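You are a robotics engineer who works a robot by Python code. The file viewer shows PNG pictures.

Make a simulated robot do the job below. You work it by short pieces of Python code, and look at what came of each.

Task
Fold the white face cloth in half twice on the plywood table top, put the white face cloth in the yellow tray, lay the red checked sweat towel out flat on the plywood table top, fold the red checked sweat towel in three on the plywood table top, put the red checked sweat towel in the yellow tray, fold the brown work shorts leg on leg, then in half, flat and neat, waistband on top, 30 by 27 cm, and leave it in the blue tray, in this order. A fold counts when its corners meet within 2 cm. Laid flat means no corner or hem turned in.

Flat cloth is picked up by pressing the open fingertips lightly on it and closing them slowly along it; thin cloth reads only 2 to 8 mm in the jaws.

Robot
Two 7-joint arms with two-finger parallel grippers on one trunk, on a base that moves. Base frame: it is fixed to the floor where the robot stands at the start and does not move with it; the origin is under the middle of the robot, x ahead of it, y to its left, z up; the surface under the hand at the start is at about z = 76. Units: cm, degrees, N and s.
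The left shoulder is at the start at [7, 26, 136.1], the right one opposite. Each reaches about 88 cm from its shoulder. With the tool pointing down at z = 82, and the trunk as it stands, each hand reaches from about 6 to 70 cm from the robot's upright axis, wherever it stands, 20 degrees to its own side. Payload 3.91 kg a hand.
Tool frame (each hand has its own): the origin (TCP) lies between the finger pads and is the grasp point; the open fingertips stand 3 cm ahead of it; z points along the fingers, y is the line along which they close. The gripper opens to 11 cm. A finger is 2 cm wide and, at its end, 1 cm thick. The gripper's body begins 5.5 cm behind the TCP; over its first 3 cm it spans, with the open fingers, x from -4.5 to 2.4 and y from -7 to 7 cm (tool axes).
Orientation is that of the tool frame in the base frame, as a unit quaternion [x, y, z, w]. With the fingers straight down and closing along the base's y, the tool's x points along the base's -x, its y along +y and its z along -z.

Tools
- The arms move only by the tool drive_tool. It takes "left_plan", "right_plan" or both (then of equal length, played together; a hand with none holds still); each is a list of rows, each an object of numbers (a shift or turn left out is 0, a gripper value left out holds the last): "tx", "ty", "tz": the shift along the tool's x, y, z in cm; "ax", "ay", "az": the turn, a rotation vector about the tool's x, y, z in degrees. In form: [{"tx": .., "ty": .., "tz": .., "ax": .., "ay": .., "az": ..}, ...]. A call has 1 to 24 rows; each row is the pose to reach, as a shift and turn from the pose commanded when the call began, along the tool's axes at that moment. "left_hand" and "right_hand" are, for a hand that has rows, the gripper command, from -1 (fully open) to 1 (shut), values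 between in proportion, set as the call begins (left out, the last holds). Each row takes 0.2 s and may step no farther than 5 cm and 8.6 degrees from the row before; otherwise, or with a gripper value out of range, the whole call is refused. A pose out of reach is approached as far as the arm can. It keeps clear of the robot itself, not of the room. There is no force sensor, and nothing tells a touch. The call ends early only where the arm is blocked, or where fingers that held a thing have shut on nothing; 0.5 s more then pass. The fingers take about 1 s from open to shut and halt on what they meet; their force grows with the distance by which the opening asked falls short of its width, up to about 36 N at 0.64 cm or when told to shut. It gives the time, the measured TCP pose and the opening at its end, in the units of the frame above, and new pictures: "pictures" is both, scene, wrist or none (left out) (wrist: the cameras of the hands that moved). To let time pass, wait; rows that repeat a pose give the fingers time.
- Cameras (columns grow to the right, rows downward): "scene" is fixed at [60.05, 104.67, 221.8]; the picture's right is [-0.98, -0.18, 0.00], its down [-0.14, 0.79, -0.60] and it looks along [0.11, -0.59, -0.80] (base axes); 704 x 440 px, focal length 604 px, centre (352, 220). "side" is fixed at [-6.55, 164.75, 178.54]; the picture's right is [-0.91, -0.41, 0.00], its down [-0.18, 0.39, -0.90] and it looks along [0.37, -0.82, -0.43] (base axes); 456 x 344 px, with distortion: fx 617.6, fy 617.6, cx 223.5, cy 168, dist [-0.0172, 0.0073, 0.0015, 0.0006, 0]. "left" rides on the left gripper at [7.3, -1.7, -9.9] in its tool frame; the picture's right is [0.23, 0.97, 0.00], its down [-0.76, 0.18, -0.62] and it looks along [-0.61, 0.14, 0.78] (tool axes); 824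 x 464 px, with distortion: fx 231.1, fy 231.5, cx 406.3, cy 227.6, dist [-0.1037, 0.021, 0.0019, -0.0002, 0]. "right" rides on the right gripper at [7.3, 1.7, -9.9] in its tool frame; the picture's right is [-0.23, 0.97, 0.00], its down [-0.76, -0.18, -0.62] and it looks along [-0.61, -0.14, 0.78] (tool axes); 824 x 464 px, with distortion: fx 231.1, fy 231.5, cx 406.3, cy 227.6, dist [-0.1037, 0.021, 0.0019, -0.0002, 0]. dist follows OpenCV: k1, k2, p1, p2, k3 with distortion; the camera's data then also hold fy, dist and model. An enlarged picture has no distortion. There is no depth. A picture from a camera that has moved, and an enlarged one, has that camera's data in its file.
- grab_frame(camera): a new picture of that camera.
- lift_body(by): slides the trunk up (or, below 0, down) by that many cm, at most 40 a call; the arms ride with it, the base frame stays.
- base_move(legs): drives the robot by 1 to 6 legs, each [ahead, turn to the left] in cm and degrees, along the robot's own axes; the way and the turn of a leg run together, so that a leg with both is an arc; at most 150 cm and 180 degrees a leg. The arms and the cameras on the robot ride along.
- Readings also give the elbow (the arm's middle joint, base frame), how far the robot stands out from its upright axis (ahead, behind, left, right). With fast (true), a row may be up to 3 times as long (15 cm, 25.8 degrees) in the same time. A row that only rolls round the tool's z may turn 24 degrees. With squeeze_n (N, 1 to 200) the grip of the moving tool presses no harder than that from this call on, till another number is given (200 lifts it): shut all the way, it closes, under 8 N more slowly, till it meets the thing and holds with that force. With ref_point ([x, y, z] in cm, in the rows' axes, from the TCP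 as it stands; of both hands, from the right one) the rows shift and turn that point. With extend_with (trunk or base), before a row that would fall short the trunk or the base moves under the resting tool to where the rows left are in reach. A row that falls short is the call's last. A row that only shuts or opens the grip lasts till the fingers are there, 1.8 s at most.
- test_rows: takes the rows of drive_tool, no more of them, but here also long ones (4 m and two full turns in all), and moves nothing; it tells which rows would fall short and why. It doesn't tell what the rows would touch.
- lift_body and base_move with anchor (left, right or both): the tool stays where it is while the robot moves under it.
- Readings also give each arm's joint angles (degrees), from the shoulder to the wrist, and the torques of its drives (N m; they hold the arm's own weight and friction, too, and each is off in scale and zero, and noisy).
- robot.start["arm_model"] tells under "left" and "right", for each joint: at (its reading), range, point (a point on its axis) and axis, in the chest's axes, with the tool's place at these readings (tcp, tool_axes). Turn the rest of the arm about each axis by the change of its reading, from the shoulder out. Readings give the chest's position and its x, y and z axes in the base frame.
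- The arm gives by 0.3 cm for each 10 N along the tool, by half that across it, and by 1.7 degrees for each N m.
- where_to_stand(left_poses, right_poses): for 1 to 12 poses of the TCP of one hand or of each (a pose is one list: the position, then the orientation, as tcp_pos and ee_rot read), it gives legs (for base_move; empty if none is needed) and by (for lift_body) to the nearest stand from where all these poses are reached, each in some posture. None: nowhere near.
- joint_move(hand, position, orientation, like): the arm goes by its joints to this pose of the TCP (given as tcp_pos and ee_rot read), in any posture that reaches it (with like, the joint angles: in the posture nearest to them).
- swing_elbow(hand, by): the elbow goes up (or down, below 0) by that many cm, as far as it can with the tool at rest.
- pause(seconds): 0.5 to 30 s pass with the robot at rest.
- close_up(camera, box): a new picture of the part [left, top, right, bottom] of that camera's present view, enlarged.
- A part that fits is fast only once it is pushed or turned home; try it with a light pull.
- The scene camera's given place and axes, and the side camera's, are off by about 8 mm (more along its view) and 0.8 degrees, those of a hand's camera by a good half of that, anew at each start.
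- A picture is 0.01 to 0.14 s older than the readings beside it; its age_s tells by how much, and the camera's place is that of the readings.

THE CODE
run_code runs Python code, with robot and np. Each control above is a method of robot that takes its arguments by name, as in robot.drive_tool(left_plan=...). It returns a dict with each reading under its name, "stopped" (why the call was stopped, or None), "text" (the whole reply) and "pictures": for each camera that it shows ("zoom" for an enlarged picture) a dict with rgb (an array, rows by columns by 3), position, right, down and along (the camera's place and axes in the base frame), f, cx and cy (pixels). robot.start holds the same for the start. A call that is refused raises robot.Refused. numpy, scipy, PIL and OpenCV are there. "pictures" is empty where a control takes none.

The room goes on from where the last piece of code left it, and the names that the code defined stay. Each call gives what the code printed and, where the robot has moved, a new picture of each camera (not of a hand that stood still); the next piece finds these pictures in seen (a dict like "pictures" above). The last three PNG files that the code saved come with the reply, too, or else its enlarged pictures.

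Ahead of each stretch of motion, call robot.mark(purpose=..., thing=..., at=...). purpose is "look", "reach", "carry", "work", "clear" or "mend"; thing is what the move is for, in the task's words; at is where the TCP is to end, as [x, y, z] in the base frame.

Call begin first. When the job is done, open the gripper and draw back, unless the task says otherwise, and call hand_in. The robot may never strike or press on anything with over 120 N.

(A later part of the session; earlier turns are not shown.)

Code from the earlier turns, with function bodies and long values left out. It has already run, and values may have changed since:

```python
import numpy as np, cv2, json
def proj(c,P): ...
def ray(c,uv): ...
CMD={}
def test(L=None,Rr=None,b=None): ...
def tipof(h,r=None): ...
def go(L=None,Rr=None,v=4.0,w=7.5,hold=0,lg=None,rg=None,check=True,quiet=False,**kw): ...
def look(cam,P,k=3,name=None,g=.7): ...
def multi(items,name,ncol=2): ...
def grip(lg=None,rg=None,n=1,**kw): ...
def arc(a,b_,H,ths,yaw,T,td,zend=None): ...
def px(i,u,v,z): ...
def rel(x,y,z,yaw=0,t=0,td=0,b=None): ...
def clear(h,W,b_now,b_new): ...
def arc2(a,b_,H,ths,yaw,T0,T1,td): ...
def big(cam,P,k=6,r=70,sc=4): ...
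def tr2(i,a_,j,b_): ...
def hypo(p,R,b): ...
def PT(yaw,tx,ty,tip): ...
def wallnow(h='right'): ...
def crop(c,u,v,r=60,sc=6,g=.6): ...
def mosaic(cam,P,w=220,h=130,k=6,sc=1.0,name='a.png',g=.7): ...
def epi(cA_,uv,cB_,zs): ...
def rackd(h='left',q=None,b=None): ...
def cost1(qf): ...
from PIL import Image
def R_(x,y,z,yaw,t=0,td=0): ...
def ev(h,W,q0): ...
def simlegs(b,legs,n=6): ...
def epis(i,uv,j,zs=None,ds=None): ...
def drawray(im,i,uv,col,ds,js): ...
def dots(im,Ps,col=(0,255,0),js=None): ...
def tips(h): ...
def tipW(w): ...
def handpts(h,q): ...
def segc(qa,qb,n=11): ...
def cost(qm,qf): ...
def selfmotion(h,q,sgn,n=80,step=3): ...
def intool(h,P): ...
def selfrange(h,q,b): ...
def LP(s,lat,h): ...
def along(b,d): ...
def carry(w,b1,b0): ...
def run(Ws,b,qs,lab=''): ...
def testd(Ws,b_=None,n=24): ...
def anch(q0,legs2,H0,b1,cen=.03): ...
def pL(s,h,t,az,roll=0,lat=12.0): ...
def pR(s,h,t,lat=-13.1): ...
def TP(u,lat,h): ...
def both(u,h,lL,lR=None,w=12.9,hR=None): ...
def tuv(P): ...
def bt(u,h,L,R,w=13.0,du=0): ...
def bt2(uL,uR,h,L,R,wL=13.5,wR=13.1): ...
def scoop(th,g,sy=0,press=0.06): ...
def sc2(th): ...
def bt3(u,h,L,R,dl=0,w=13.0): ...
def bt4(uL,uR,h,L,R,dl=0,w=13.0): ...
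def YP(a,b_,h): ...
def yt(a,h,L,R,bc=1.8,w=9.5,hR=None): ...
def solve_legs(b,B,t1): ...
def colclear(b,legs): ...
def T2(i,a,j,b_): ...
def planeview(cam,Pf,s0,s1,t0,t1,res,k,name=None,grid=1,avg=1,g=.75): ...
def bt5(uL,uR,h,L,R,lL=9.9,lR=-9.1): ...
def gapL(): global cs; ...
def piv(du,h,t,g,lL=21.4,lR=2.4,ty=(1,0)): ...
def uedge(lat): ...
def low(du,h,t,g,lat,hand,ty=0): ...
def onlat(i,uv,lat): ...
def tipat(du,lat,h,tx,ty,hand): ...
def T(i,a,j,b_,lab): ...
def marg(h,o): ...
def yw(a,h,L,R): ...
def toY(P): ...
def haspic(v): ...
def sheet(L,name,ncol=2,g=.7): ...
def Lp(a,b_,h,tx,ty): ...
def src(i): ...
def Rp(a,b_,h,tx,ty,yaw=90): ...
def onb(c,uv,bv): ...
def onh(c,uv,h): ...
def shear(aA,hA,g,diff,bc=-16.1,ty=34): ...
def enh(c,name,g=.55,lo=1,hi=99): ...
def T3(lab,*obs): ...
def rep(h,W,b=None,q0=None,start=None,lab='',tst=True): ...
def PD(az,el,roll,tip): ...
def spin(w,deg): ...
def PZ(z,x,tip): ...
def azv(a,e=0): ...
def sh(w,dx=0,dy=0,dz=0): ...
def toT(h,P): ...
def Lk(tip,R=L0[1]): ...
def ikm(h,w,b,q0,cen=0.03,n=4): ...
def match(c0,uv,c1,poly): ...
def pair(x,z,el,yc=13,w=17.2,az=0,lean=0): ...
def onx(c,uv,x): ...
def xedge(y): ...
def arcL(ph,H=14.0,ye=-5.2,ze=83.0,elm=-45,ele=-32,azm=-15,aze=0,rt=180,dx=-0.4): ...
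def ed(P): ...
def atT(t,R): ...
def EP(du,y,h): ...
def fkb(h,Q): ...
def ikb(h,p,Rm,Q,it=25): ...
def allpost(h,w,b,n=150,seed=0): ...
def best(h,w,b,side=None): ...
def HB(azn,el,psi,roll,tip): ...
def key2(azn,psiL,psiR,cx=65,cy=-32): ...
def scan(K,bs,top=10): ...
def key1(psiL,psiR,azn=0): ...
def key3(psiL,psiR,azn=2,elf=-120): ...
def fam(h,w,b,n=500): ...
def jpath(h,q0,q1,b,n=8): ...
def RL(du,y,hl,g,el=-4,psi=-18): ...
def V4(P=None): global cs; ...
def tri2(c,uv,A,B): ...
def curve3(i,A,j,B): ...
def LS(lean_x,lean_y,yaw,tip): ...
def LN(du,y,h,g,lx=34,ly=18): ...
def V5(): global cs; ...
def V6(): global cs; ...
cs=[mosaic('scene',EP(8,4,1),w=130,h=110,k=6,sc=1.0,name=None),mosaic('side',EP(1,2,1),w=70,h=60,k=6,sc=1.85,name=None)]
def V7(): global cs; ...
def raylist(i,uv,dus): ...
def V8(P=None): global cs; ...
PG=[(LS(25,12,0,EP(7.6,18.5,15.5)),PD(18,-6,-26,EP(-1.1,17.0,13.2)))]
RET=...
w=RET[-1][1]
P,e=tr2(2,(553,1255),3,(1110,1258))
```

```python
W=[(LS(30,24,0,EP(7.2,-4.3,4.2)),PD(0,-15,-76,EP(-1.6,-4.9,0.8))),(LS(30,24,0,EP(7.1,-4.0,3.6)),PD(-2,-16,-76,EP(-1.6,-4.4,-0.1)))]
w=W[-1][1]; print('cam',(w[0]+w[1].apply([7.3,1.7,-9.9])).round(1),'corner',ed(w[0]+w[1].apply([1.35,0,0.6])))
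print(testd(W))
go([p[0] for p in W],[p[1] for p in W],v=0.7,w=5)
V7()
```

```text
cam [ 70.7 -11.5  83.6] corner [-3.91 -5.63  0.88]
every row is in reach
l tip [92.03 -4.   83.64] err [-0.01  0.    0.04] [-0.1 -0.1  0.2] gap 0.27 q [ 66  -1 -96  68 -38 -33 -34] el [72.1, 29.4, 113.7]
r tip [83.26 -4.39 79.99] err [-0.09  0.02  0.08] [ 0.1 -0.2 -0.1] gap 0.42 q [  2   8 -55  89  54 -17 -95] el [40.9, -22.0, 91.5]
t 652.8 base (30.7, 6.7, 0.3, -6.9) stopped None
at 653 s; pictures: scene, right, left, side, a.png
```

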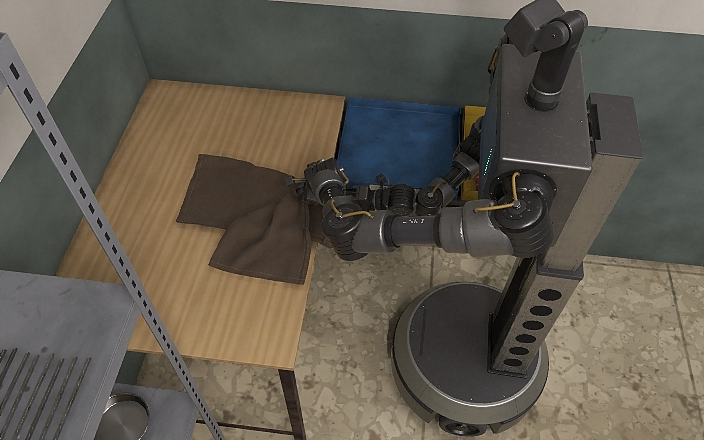

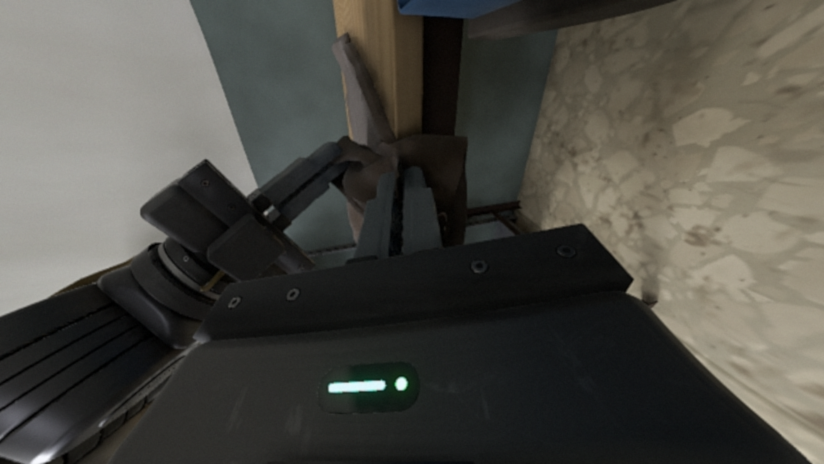

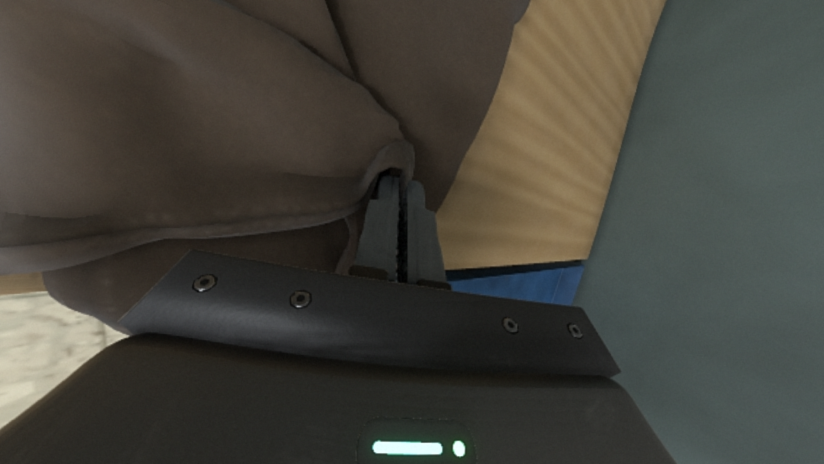

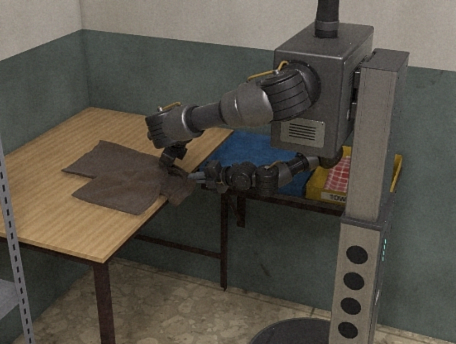

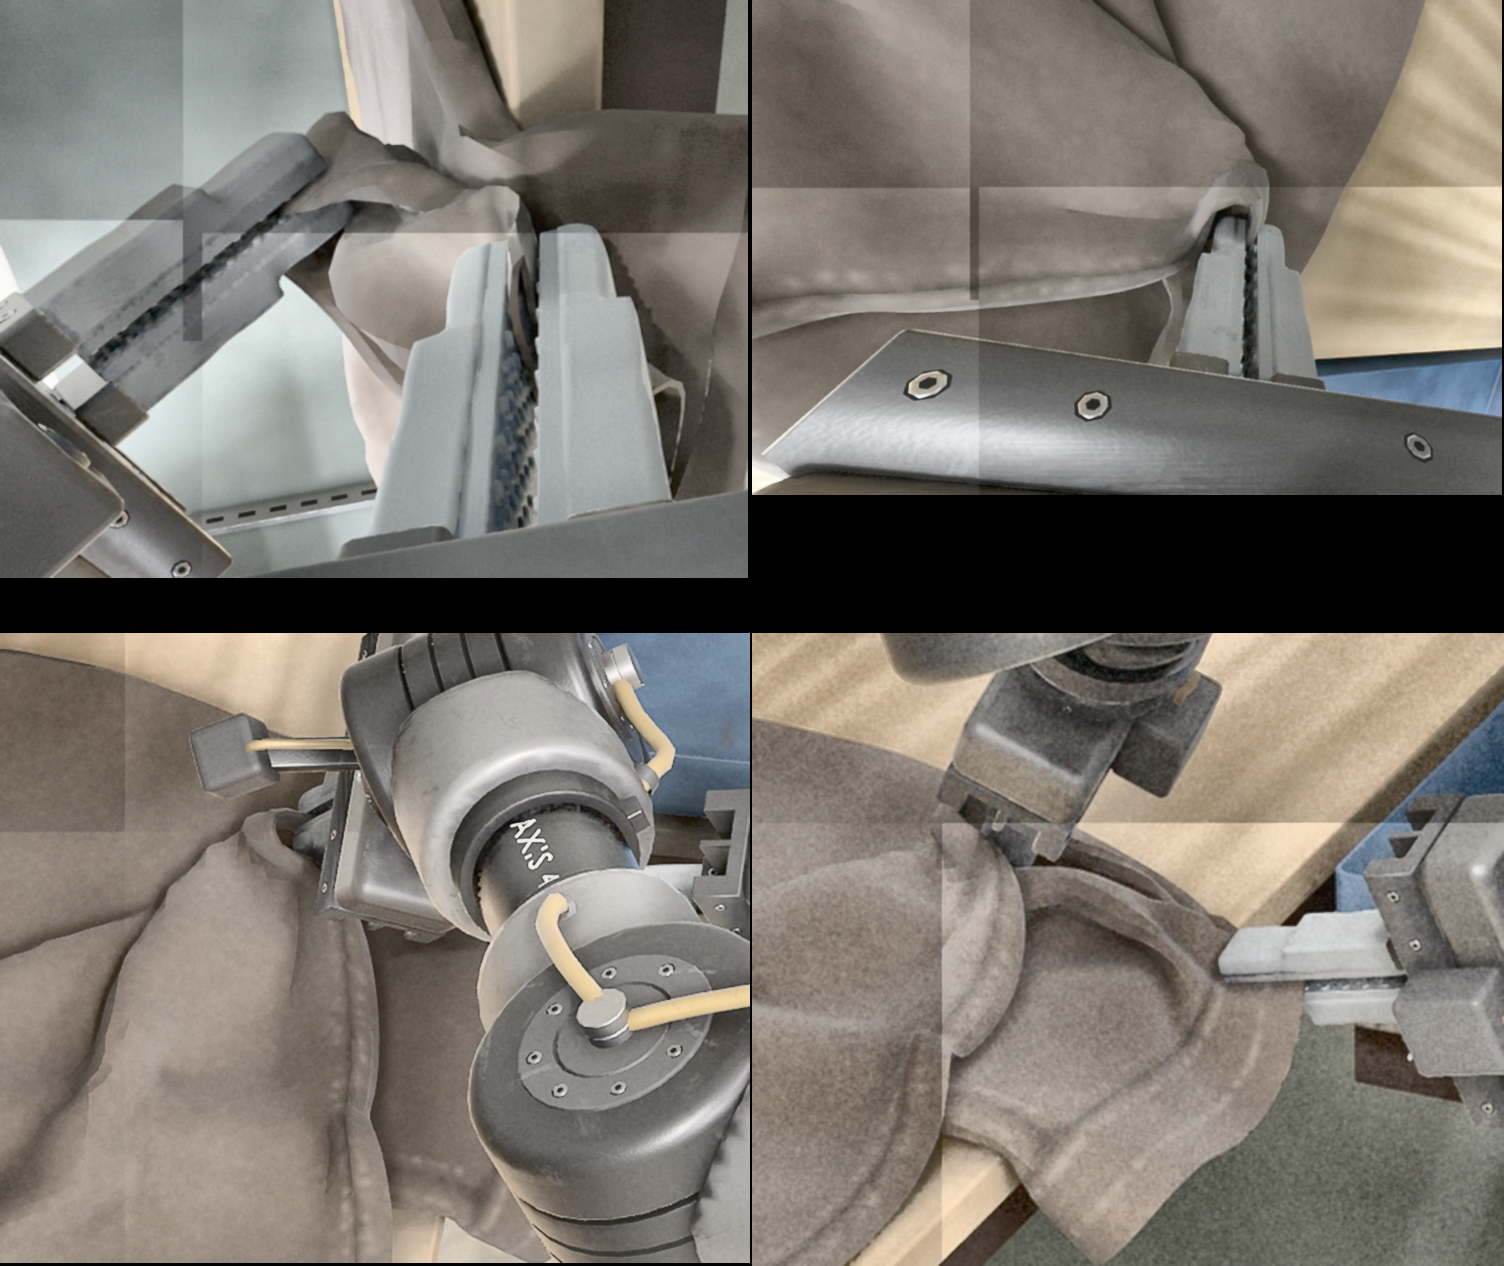

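```python
w=CMD['right']; t_=tipof('right')
robot.mark(purpose='reach',thing='brown work shorts',at=[float(x) for x in RL(-1.4,-6.5,-0.7,4)[0]])
go(None,[atT(t_+[0,0,0.5],w[1])],v=0.17,w=4,rg=3.0,squeeze_n=200,quiet=True)
G=7.4
WR=[PD(-5,-14,-80,EP(-4.0,-4.5,0.3)),PD(-10,-9,-86,EP(-6.2,-4.8,0.0))]
go(None,WR,v=1.1,w=4)
def V9():
    global cs
    cs=[mosaic('right',EP(-3,-7,-0.5),w=150,h=120,k=6,sc=.85,name=None),mosaic('side',EP(-2,0,0),w=60,h=50,k=6,sc=2.05,name=None)]
    for c in cs: c['rgb']=enh(c,None,g=.6)
    sheet(cs,'a.png',g=.8)
V9()
```

```text
l tip [92.06 -3.98 83.64] err [0.02 0.02 0.04] [-0.1 -0.1  0.2] gap 0.27 q [ 66  -1 -96  68 -38 -33 -34] el [72.1, 29.4, 113.7]
r tip [78.71 -4.75 79.94] err [-0.06  0.06 -0.06] [ 0.2  0.1 -0.1] gap 3.0 q [ -4   2 -54  84  64  -2 -86] el [36.9, -17.9, 91.4]
t 655.2 base (30.8, 6.7, 0.3, -6.9) stopped None
at 655 s; pictures: scene, right, side, a.png
```

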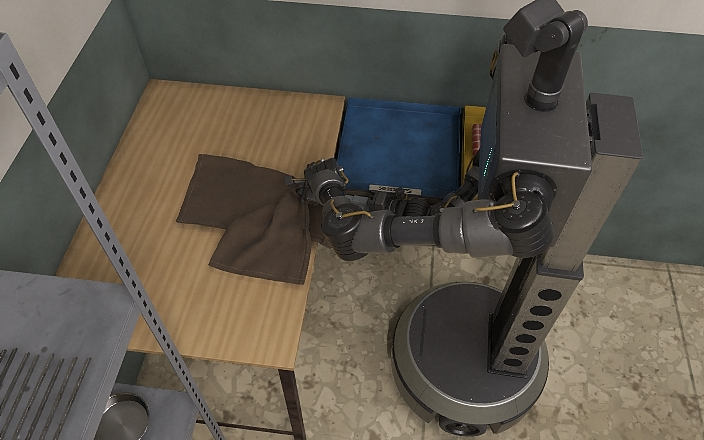

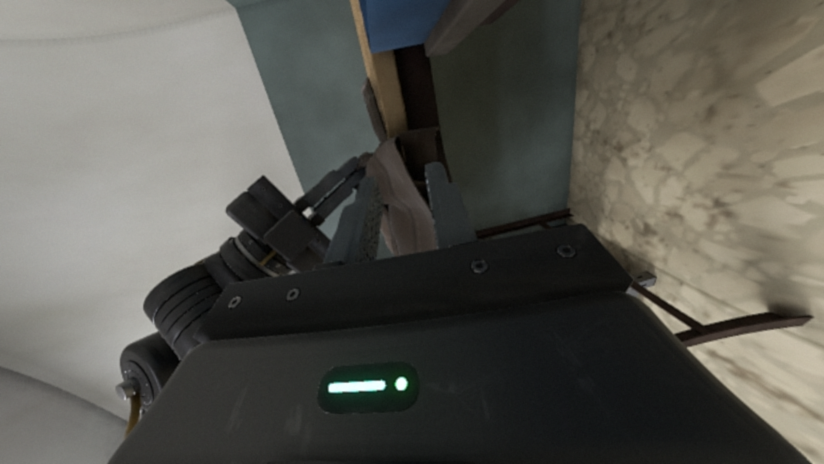

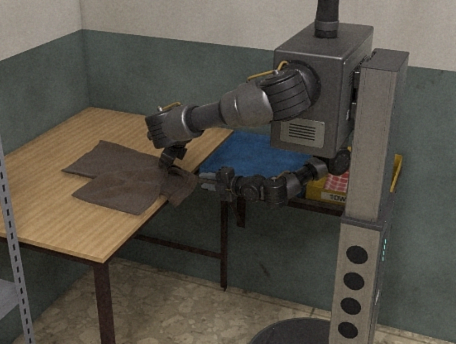

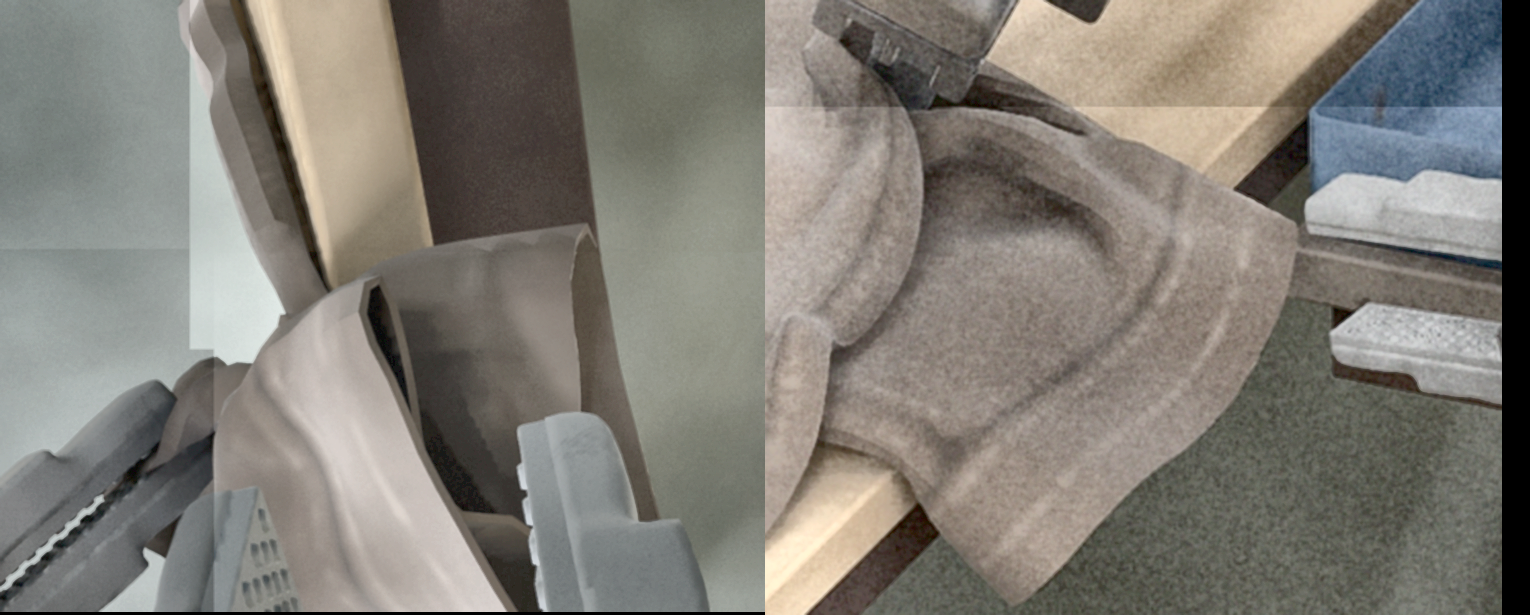

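```python
P,e=tr2(0,(372,280),1,(1298,222)); print('up',ed(P),e); print('low',raylist(0,(585,226),(-2.2,-2.6,-3.0)))
G=7.4
WR=[RL(-5.8,-5.2,-4.3,G,el=-6),RL(-0.9,-6.5,-4.3,G),RL(-0.95,-6.5,-3.3,G),RL(-1.6,-6.5,-2.3,G),RL(-1.9,-6.5,-1.3,G),RL(-1.7,-6.5,-0.9,G)]
rep('right',WR); w=WR[1]; print((w[0]+w[1].apply([7.3,1.7,-9.9])).round(1))
```

```text
up [-3.7  -7.42 -0.41] 0.04
low [array([-2.38, -7.36, -3.6 ]), array([-2.79, -7.4 , -3.5 ]), array([-3.19, -7.45, -3.4 ])]
 r (0.0, 17, 35, 8) [ -1  -4 -44  80  60   4 -86] el [ 39. -14.  92.]  every row is in reach
[ 69.9 -10.1  78.7]
at 655 s; pictures: scene, side
```

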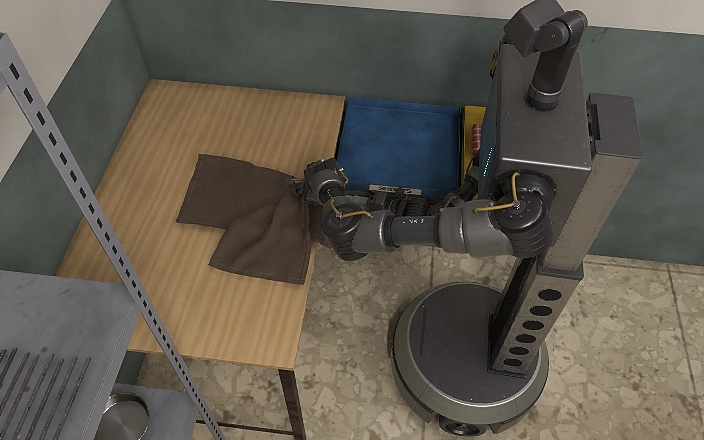

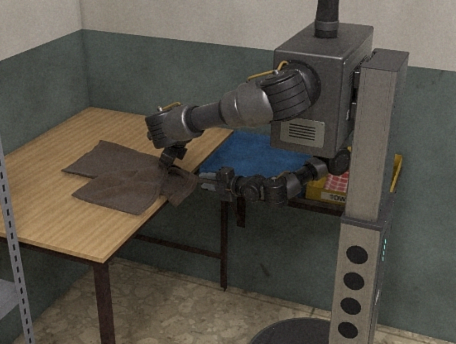

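```python
G=7.0
WR=[RL(-5.9,-5.1,-4.4,G,el=-7),RL(-0.7,-6.4,-4.4,G),RL(-0.75,-6.4,-3.4,G),RL(-1.45,-6.4,-2.4,G),RL(-1.95,-6.4,-1.5,G),RL(-2.05,-6.4,-1.0,G)]
go(None,WR,v=[0.35,1.6,0.9,0.7,0.7,0.6],w=3,rg=G)
V9()
```

```text
l tip [92.07 -4.   83.63] err [0.03 0.   0.03] [-0.1 -0.1  0.2] gap 0.27 q [ 66  -1 -96  68 -38 -33 -34] el [72.1, 29.4, 113.7]
r tip [83.2  -6.36 82.41] err [-0.02  0.02 -0.06] [0.2 0.4 0.1] gap 7.01 q [  1  -2 -50  78  66   0 -82] el [40.5, -15.8, 91.6]
t 658.4 base (30.8, 6.7, 0.3, -6.8) stopped None
at 658 s; pictures: scene, right, side, a.png
```

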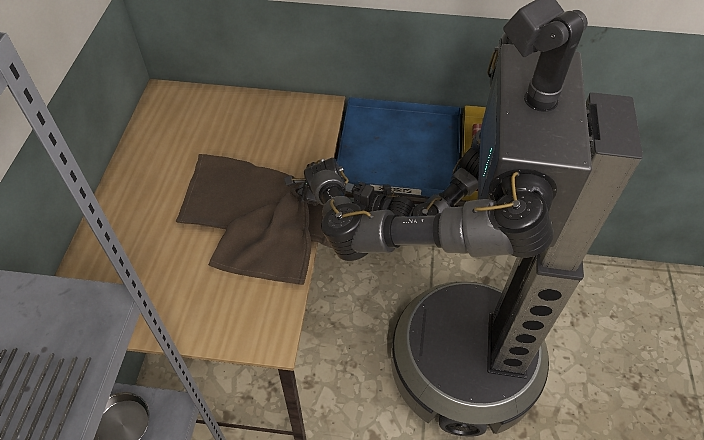

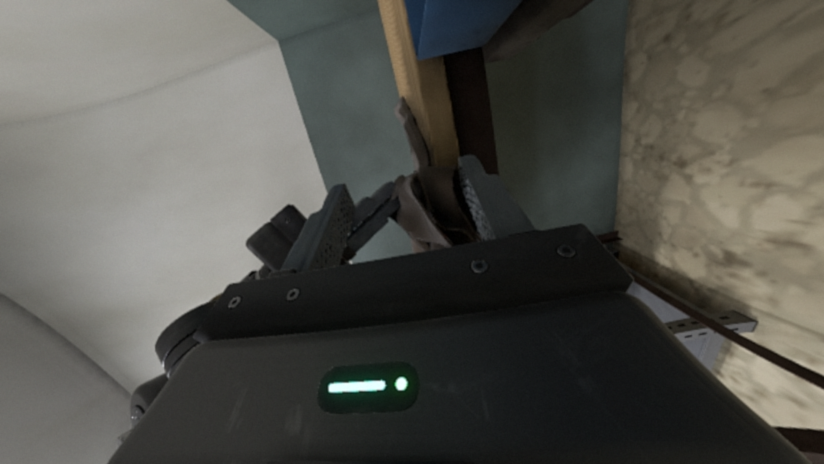

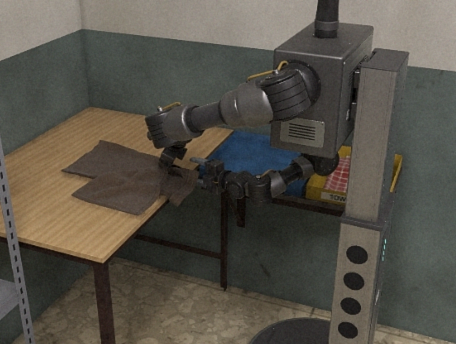

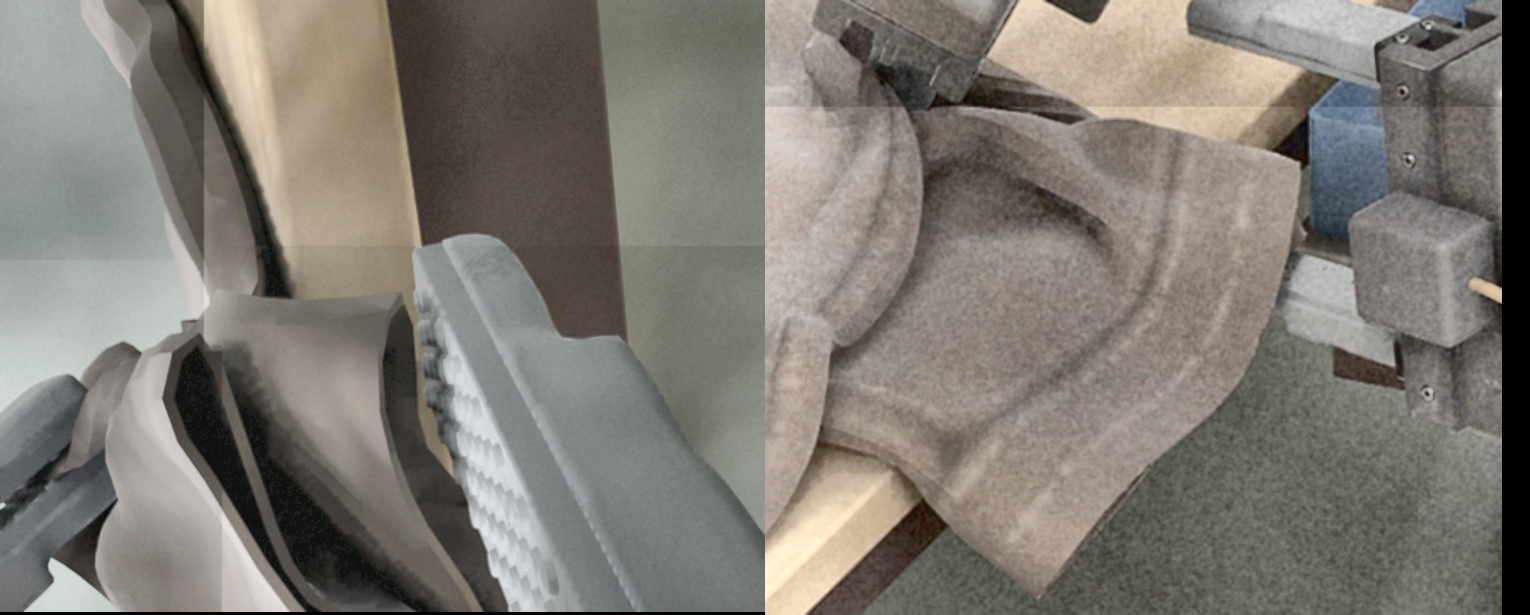

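```python
for lab,a in[('up',(0,(195,337),1,(1300,162))),('low',(0,(400,295),1,(1306,232)))]:
    P,e=tr2(*a); print(lab,ed(P),toT('right',P),e)
```

```text
up [-3.85 -7.29  1.57] [1.38 1.06 1.38] 0.01
low [-4.03 -7.24 -0.56] [1.34 3.2  1.33] 0.05
at 658 s; pictures: none, as the robot has not moved
```

```python
G=3.4
robot.mark(purpose='reach',thing='brown work shorts',at=[float(x) for x in RL(-2.05,-6.4,-1.0,G)[0]])
go(None,[RL(-2.05,-6.4,-1.05,G)],v=0.9,w=3,rg=G,quiet=True)
V9(); Image.open('a.png').save('b.png')
grip(None,0,squeeze_n=24)
cs=[mosaic('right',CMD['right'][0]+CMD['right'][1].apply([1,0,1.5]),w=90,h=90,k=6,sc=1.15,name=None),mosaic('side',EP(-2,0,0),w=60,h=50,k=6,sc=2.05,name=None)]
for c in cs: c['rgb']=enh(c,None,g=.6)
sheet(cs,'a.png',g=.8);
```

```text
l tip [92.05 -4.01 83.63] err [ 0.02 -0.01  0.03] [-0.1  0.   0.2] gap 0.27 q [ 66  -1 -96  68 -38 -33 -34] el [72.1, 29.4, 113.7]
r tip [83.04 -6.37 80.59] err [-0.06  0.02 -0.04] [-0.1  0.2  0.1] gap 0.65 q [  1  -3 -50  73  66   3 -79] el [40.6, -15.1, 91.6]
t 661.5 base (30.8, 6.7, 0.3, -6.8) stopped None
at 662 s; pictures: scene, right, side, b.png, a.png
```

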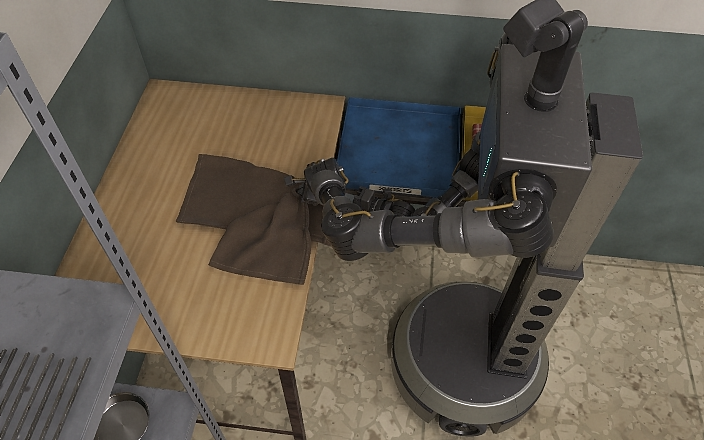

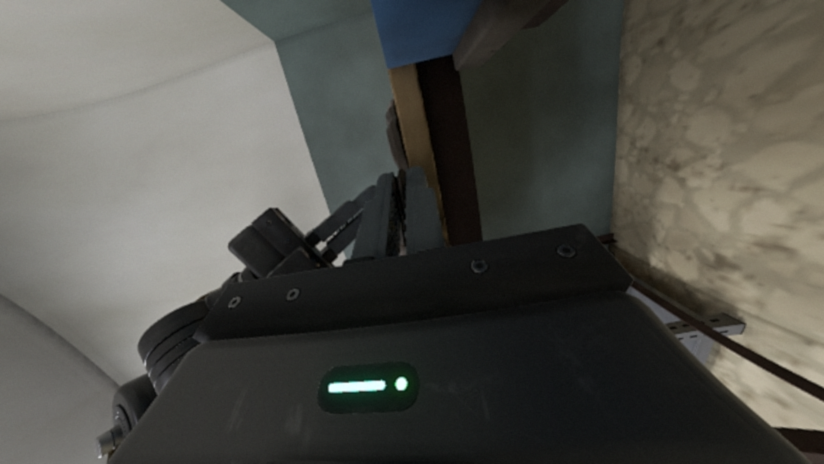

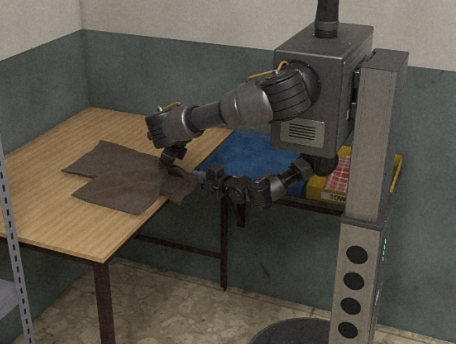

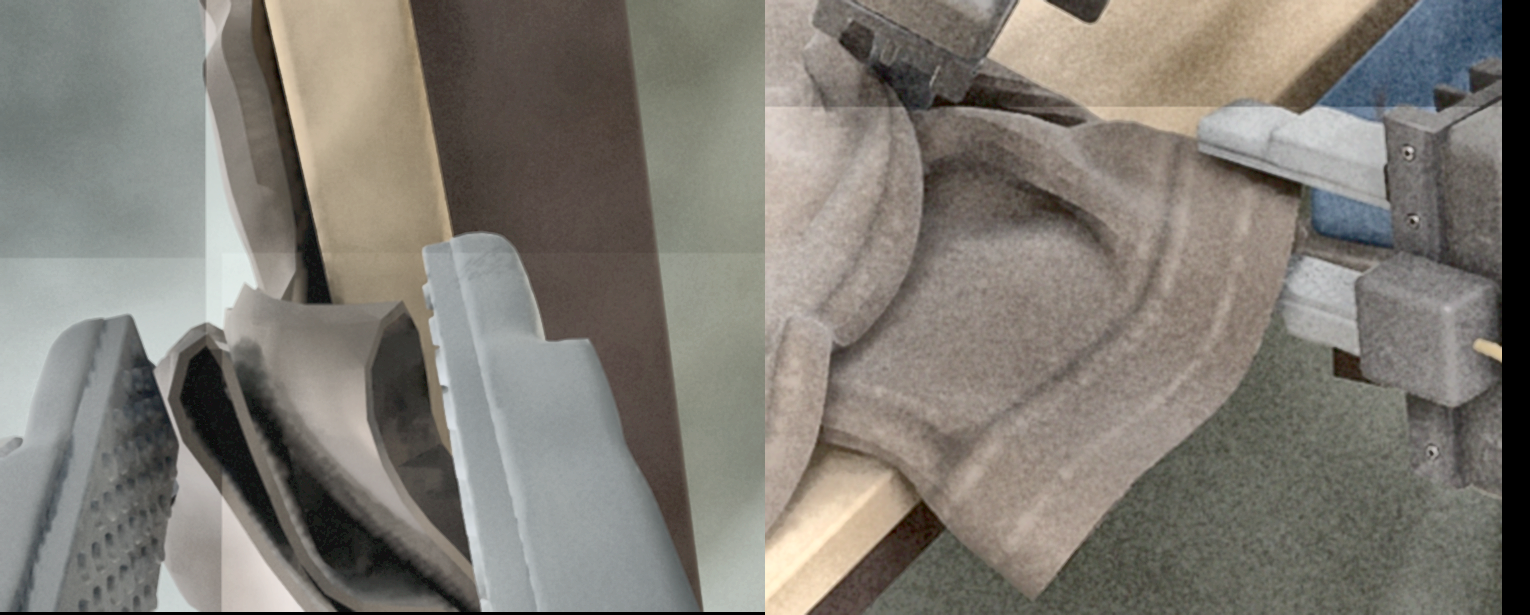

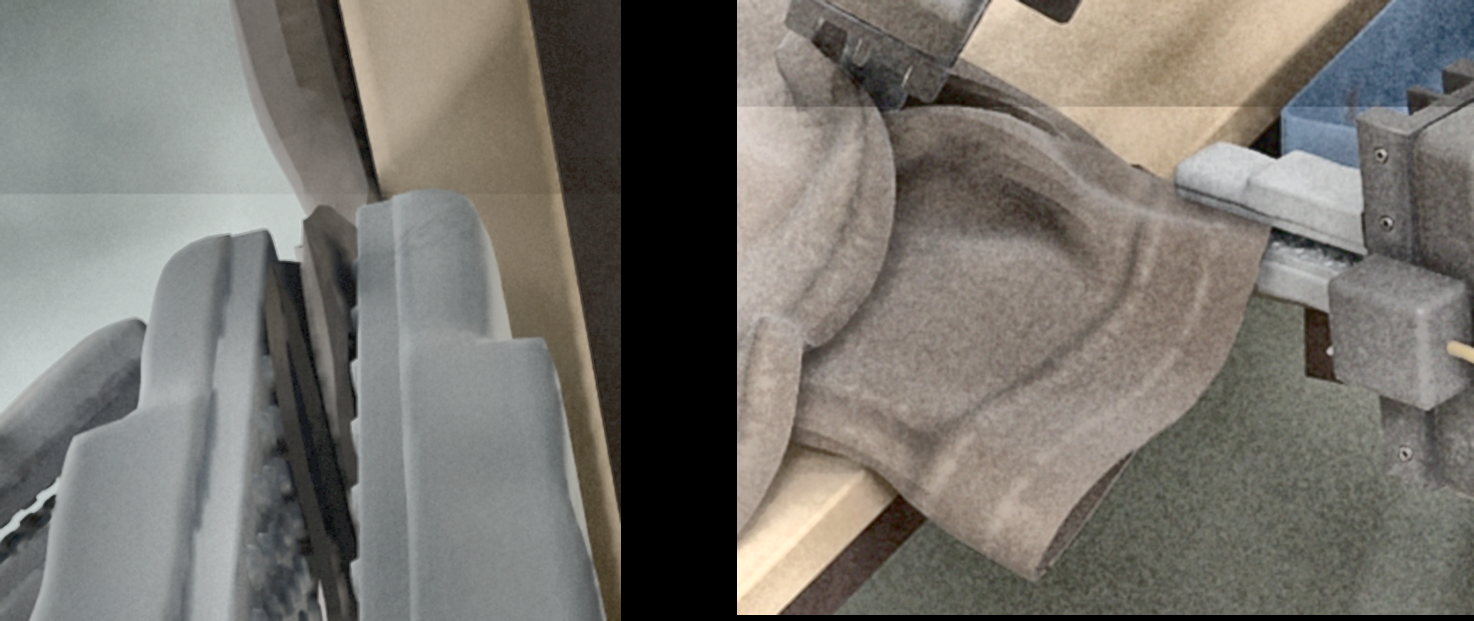

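```python
w=CMD['right']
def rayT(h,i,uv,axis,val):
    c=cs[i]; w=CMD[h]; o=w[1].inv().apply(c['position']-w[0]); d=w[1].inv().apply(ray(c,(uv[0]-c['off'][0],uv[1]-c['off'][1]))); return (o+d*(val-o[axis])/d[axis]).round(2)
print('upper edge at finger side',rayT('right',1,(1270,230),1,-0.25),rayT('right',1,(1270,230),0,-1))
print('finger tip corner',rayT('right',1,(1178,195),1,-0.33))
for z in(1.0,1.35,1.7): print(z,'up',rayT('right',0,(288,261),2,z),'low',rayT('right',0,(318,207),2,z))
cs=[mosaic('side',EP(-2,4,0),w=60,h=50,k=6,sc=2.05,name=None),mosaic('scene',EP(-2,6,0),w=60,h=50,k=6,sc=2.05,name=None)]
for c in cs: c['rgb']=enh(c,None,g=.6)
sheet(cs,'a.png',g=.8);
```

```text
upper edge at finger side [-1.18 -0.25 -0.84] [-1.   -0.13 -0.66]
finger tip corner [-1.05 -0.33  2.82]
1.0 up [1.69 0.01 1.  ] low [2.05 0.33 1.  ]
1.35 up [ 1.53 -0.04  1.35] low [1.9  0.29 1.35]
1.7 up [ 1.36 -0.09  1.7 ] low [1.75 0.25 1.7 ]
at 662 s; pictures: a.png
```

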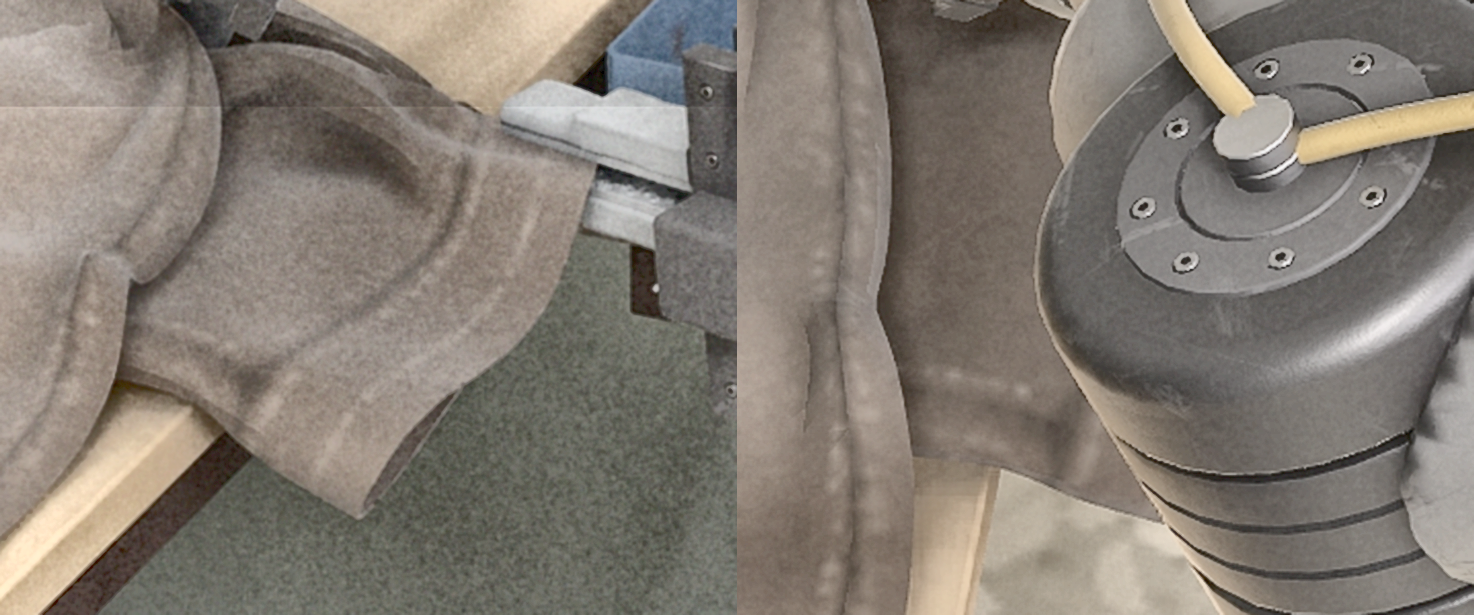

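```python
w=CMD['right']
c=mosaic('right',w[0]+w[1].apply([0.6,0,0.5]),w=50,h=90,k=6,sc=1.9,name=None)
im=c['rgb'].astype(float); im=cv2.GaussianBlur(im,(0,0),1.5); im=np.clip((im/110)**0.6*255,0,255).astype(np.uint8)
im2=im.copy()
for x,y,z,col in[(1.36,-0.15,1.35,(255,0,0)),(1.36,0.15,1.35,(0,255,0)),(-1,-0.15,0.25,(255,0,0)),(-1,0.15,0.5,(0,255,0)),(-1,-0.15,-0.5,(255,255,0)),(1,-0.33,3,(0,255,255)),(1,0.33,3,(0,255,255))]:
    u,v=proj(c,w[0]+w[1].apply([x,y,z]))[0]; cv2.circle(im2,(int(u),int(v)),4,col,-1)
Image.fromarray(np.hstack([im,im2])).save('a.png'); cs=[c]; c['off']=(0,0)
```

```text
at 662 s; pictures: a.png
```

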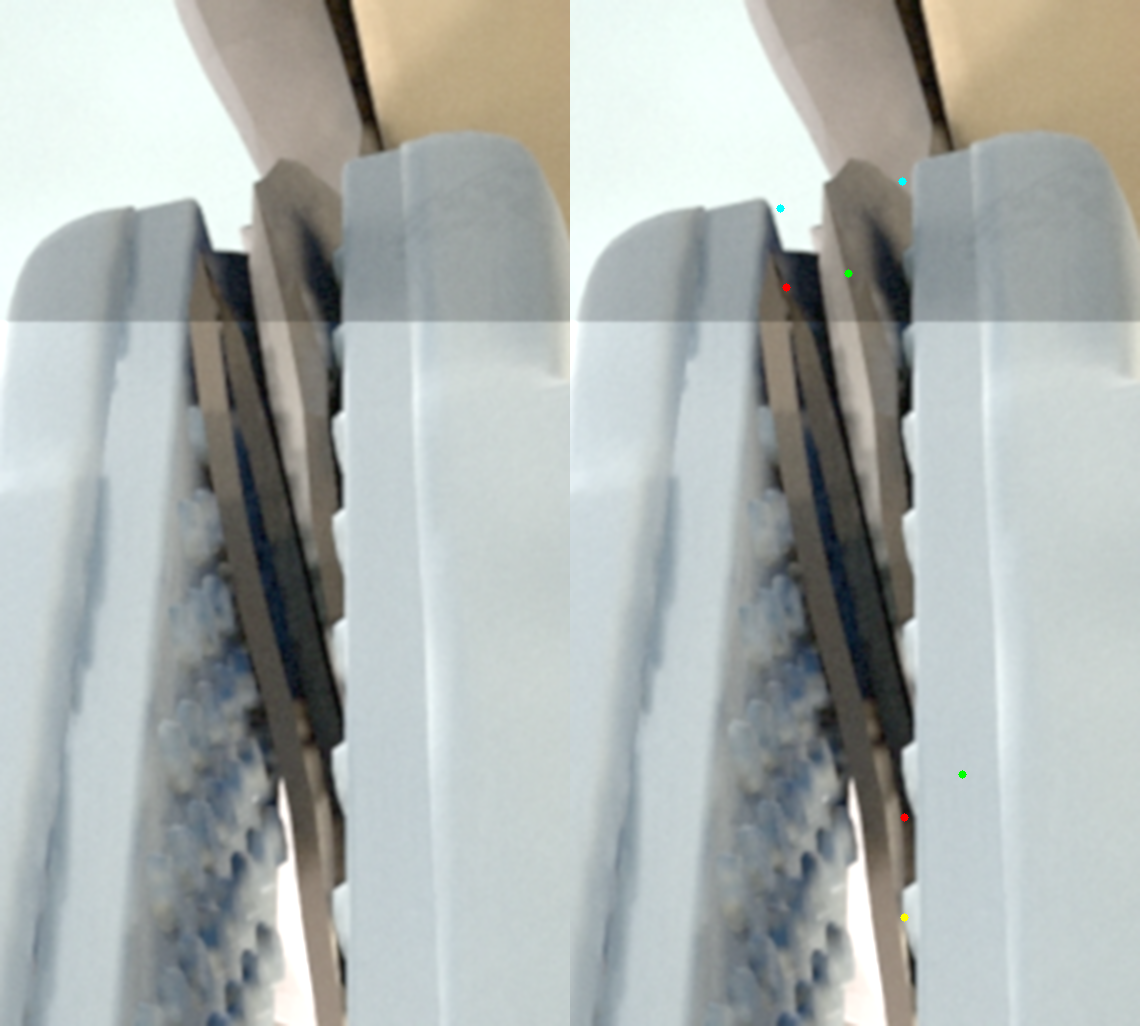

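```python
def LL(du,y,hl,g,el=-4,psi=-22):
    R=HB(2.4,el,psi,90,[0,0,0])[1]; ey=R.apply([0,1,0]); ey=ey*np.sign(ey[2]); return atT(EP(du,y,hl)+ey*g/2,R)
w=CMD['left']; GL=7.4
WL=[sh(w,0,0,-4),LS(33,24,45,EP(0,4,10)),PD(-26,-35,88,EP(-6,9.5,6)),LL(-6.6,9.6,-4.7,GL,el=-6)]
rep('left',WL)
print(test([WL[-1],LL(-0.8,7,-4.7,GL),LL(-1.8,7,-0.8,GL)]))
robot.mark(purpose='clear',thing='brown work shorts',at=[float(x) for x in WL[0][0]])
go([sh(w,0,0,-0.3),WL[0]],None,v=[0.15,1.5],w=5,lg=2.6,squeeze_n=200,quiet=True)
robot.mark(purpose='reach',thing='brown work shorts',at=[float(x) for x in LL(-1.5,8,-0.8,1)[0]])
go(WL[1:],None,v=3,w=8,lg=GL)
def VL():
    global cs
    cs=[mosaic('left',EP(-3,4,-1),w=170,h=170,k=6,sc=.72,name=None),mosaic('side',EP(-2,2,0),w=60,h=56,k=6,sc=2.05,name=None),mosaic('scene',EP(-1,2,0),w=76,h=76,k=6,sc=1.6,name=None),mosaic('scene',EP(18,5,0),w=220,h=200,k=3,sc=1.1,name=None)]
    for c in cs: c['rgb']=enh(c,None,g=.6)
    sheet(cs,'a.png',g=.8)
VL()
```

```text
l (0.0, 19, 51, 15) [ 16  15 -93  79  65 -10 -57] el [48. 40. 93.] rack 40.2 every row is in reach
every row is in reach
l tip [78.19  9.63 78.99] err [0.05 0.01 0.01] [0.1 0.  0.2] gap 7.37 q [  28   12 -117   75   80  -24  -48] el [53.9, 38.2, 95.4]
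r tip [83.02 -6.38 80.57] err [-0.08  0.02 -0.05] [-0.1  0.4  0. ] gap 0.63 q [  1  -3 -50  73  66   3 -79] el [40.6, -15.1, 91.6]
t 666.6 base (30.8, 6.7, 0.3, -6.9) stopped None
at 667 s; pictures: scene, left, side, a.png
```

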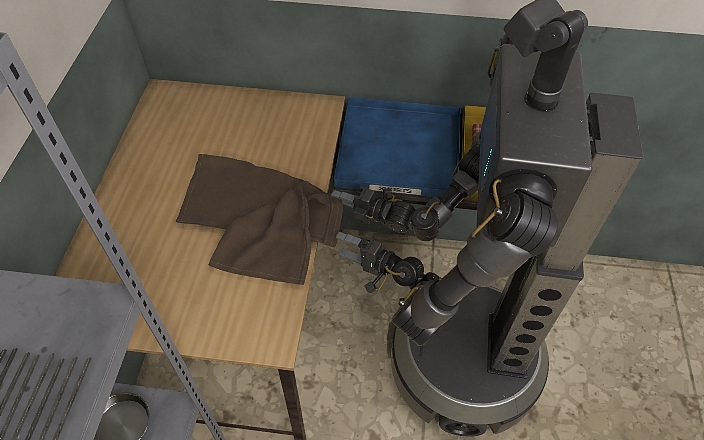

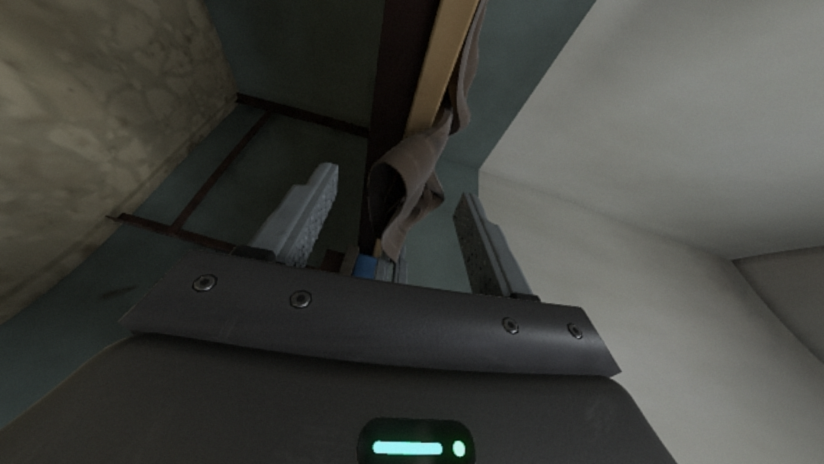

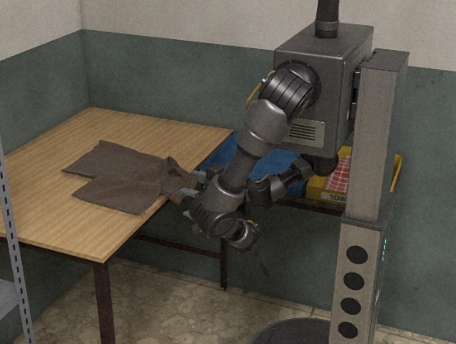

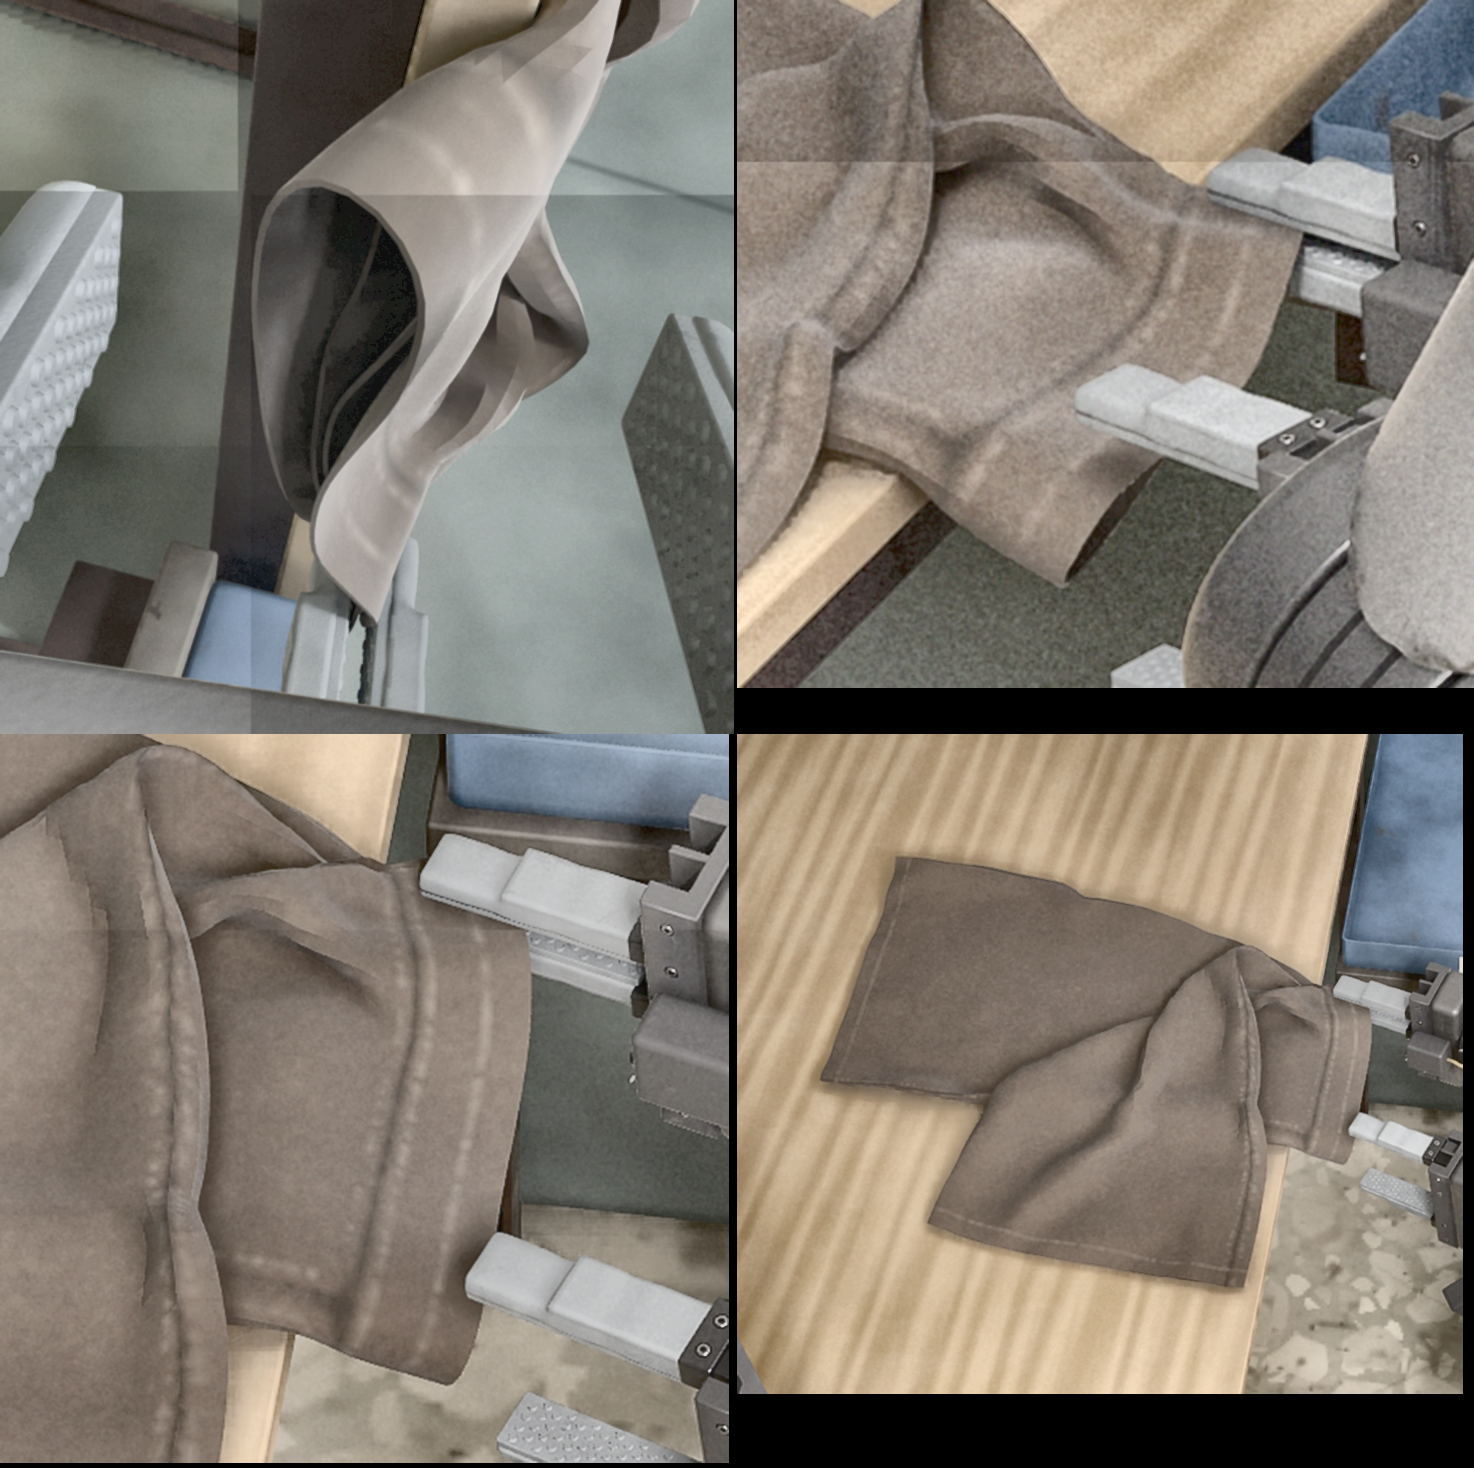

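```python
UP=curve3(2,[(527,935),(530,1000),(520,1100),(503,1200),(472,1320),(458,1380)],0,[(372,622),(340,590),(313,545),(325,480),(375,410),(415,345),(420,285),(385,220),(330,188),(295,187)])
c0=cs[0]
w=CMD['right']
c=mosaic('left',w[0]+w[1].apply([-1,0,0]),w=40,h=50,k=6,sc=3.2,name=None)
im=c['rgb'].astype(float); im=cv2.GaussianBlur(im,(0,0),1.5); im=np.clip((im/130)**0.6*255,0,255).astype(np.uint8)
im2=im.copy()
for z in(-1,-0.5,0,0.5,1,1.5,3):
    for y,col in((-0.3,(255,0,0)),(0.3,(0,255,0))):
        u,v=proj(c,w[0]+w[1].apply([-1,y,z]))[0]; cv2.circle(im2,(int(u),int(v)),3,col,-1)
    cv2.putText(im2,str(z),(int(u)-60,int(v)),0,.5,(255,255,0),1)
Image.fromarray(np.hstack([im,im2])).save('a.png')
```

```text
(527, 935) [-5.16 -4.29  1.06] 0.06 [372. 622.]
(530, 1000) [-5.56 -2.35  0.35] 0.01 [355. 605.]
(520, 1100) [-5.62  0.48 -1.05] 0.01 [313. 546.]
(503, 1200) [-5.61  4.29 -1.08] 0.01 [338. 462.]
(472, 1320) [-5.36  9.11 -0.62] 0.02 [418. 304.]
(458, 1380) [-5.09 10.47 -1.91] 0.0 [353. 201.]
at 667 s; pictures: a.png
```

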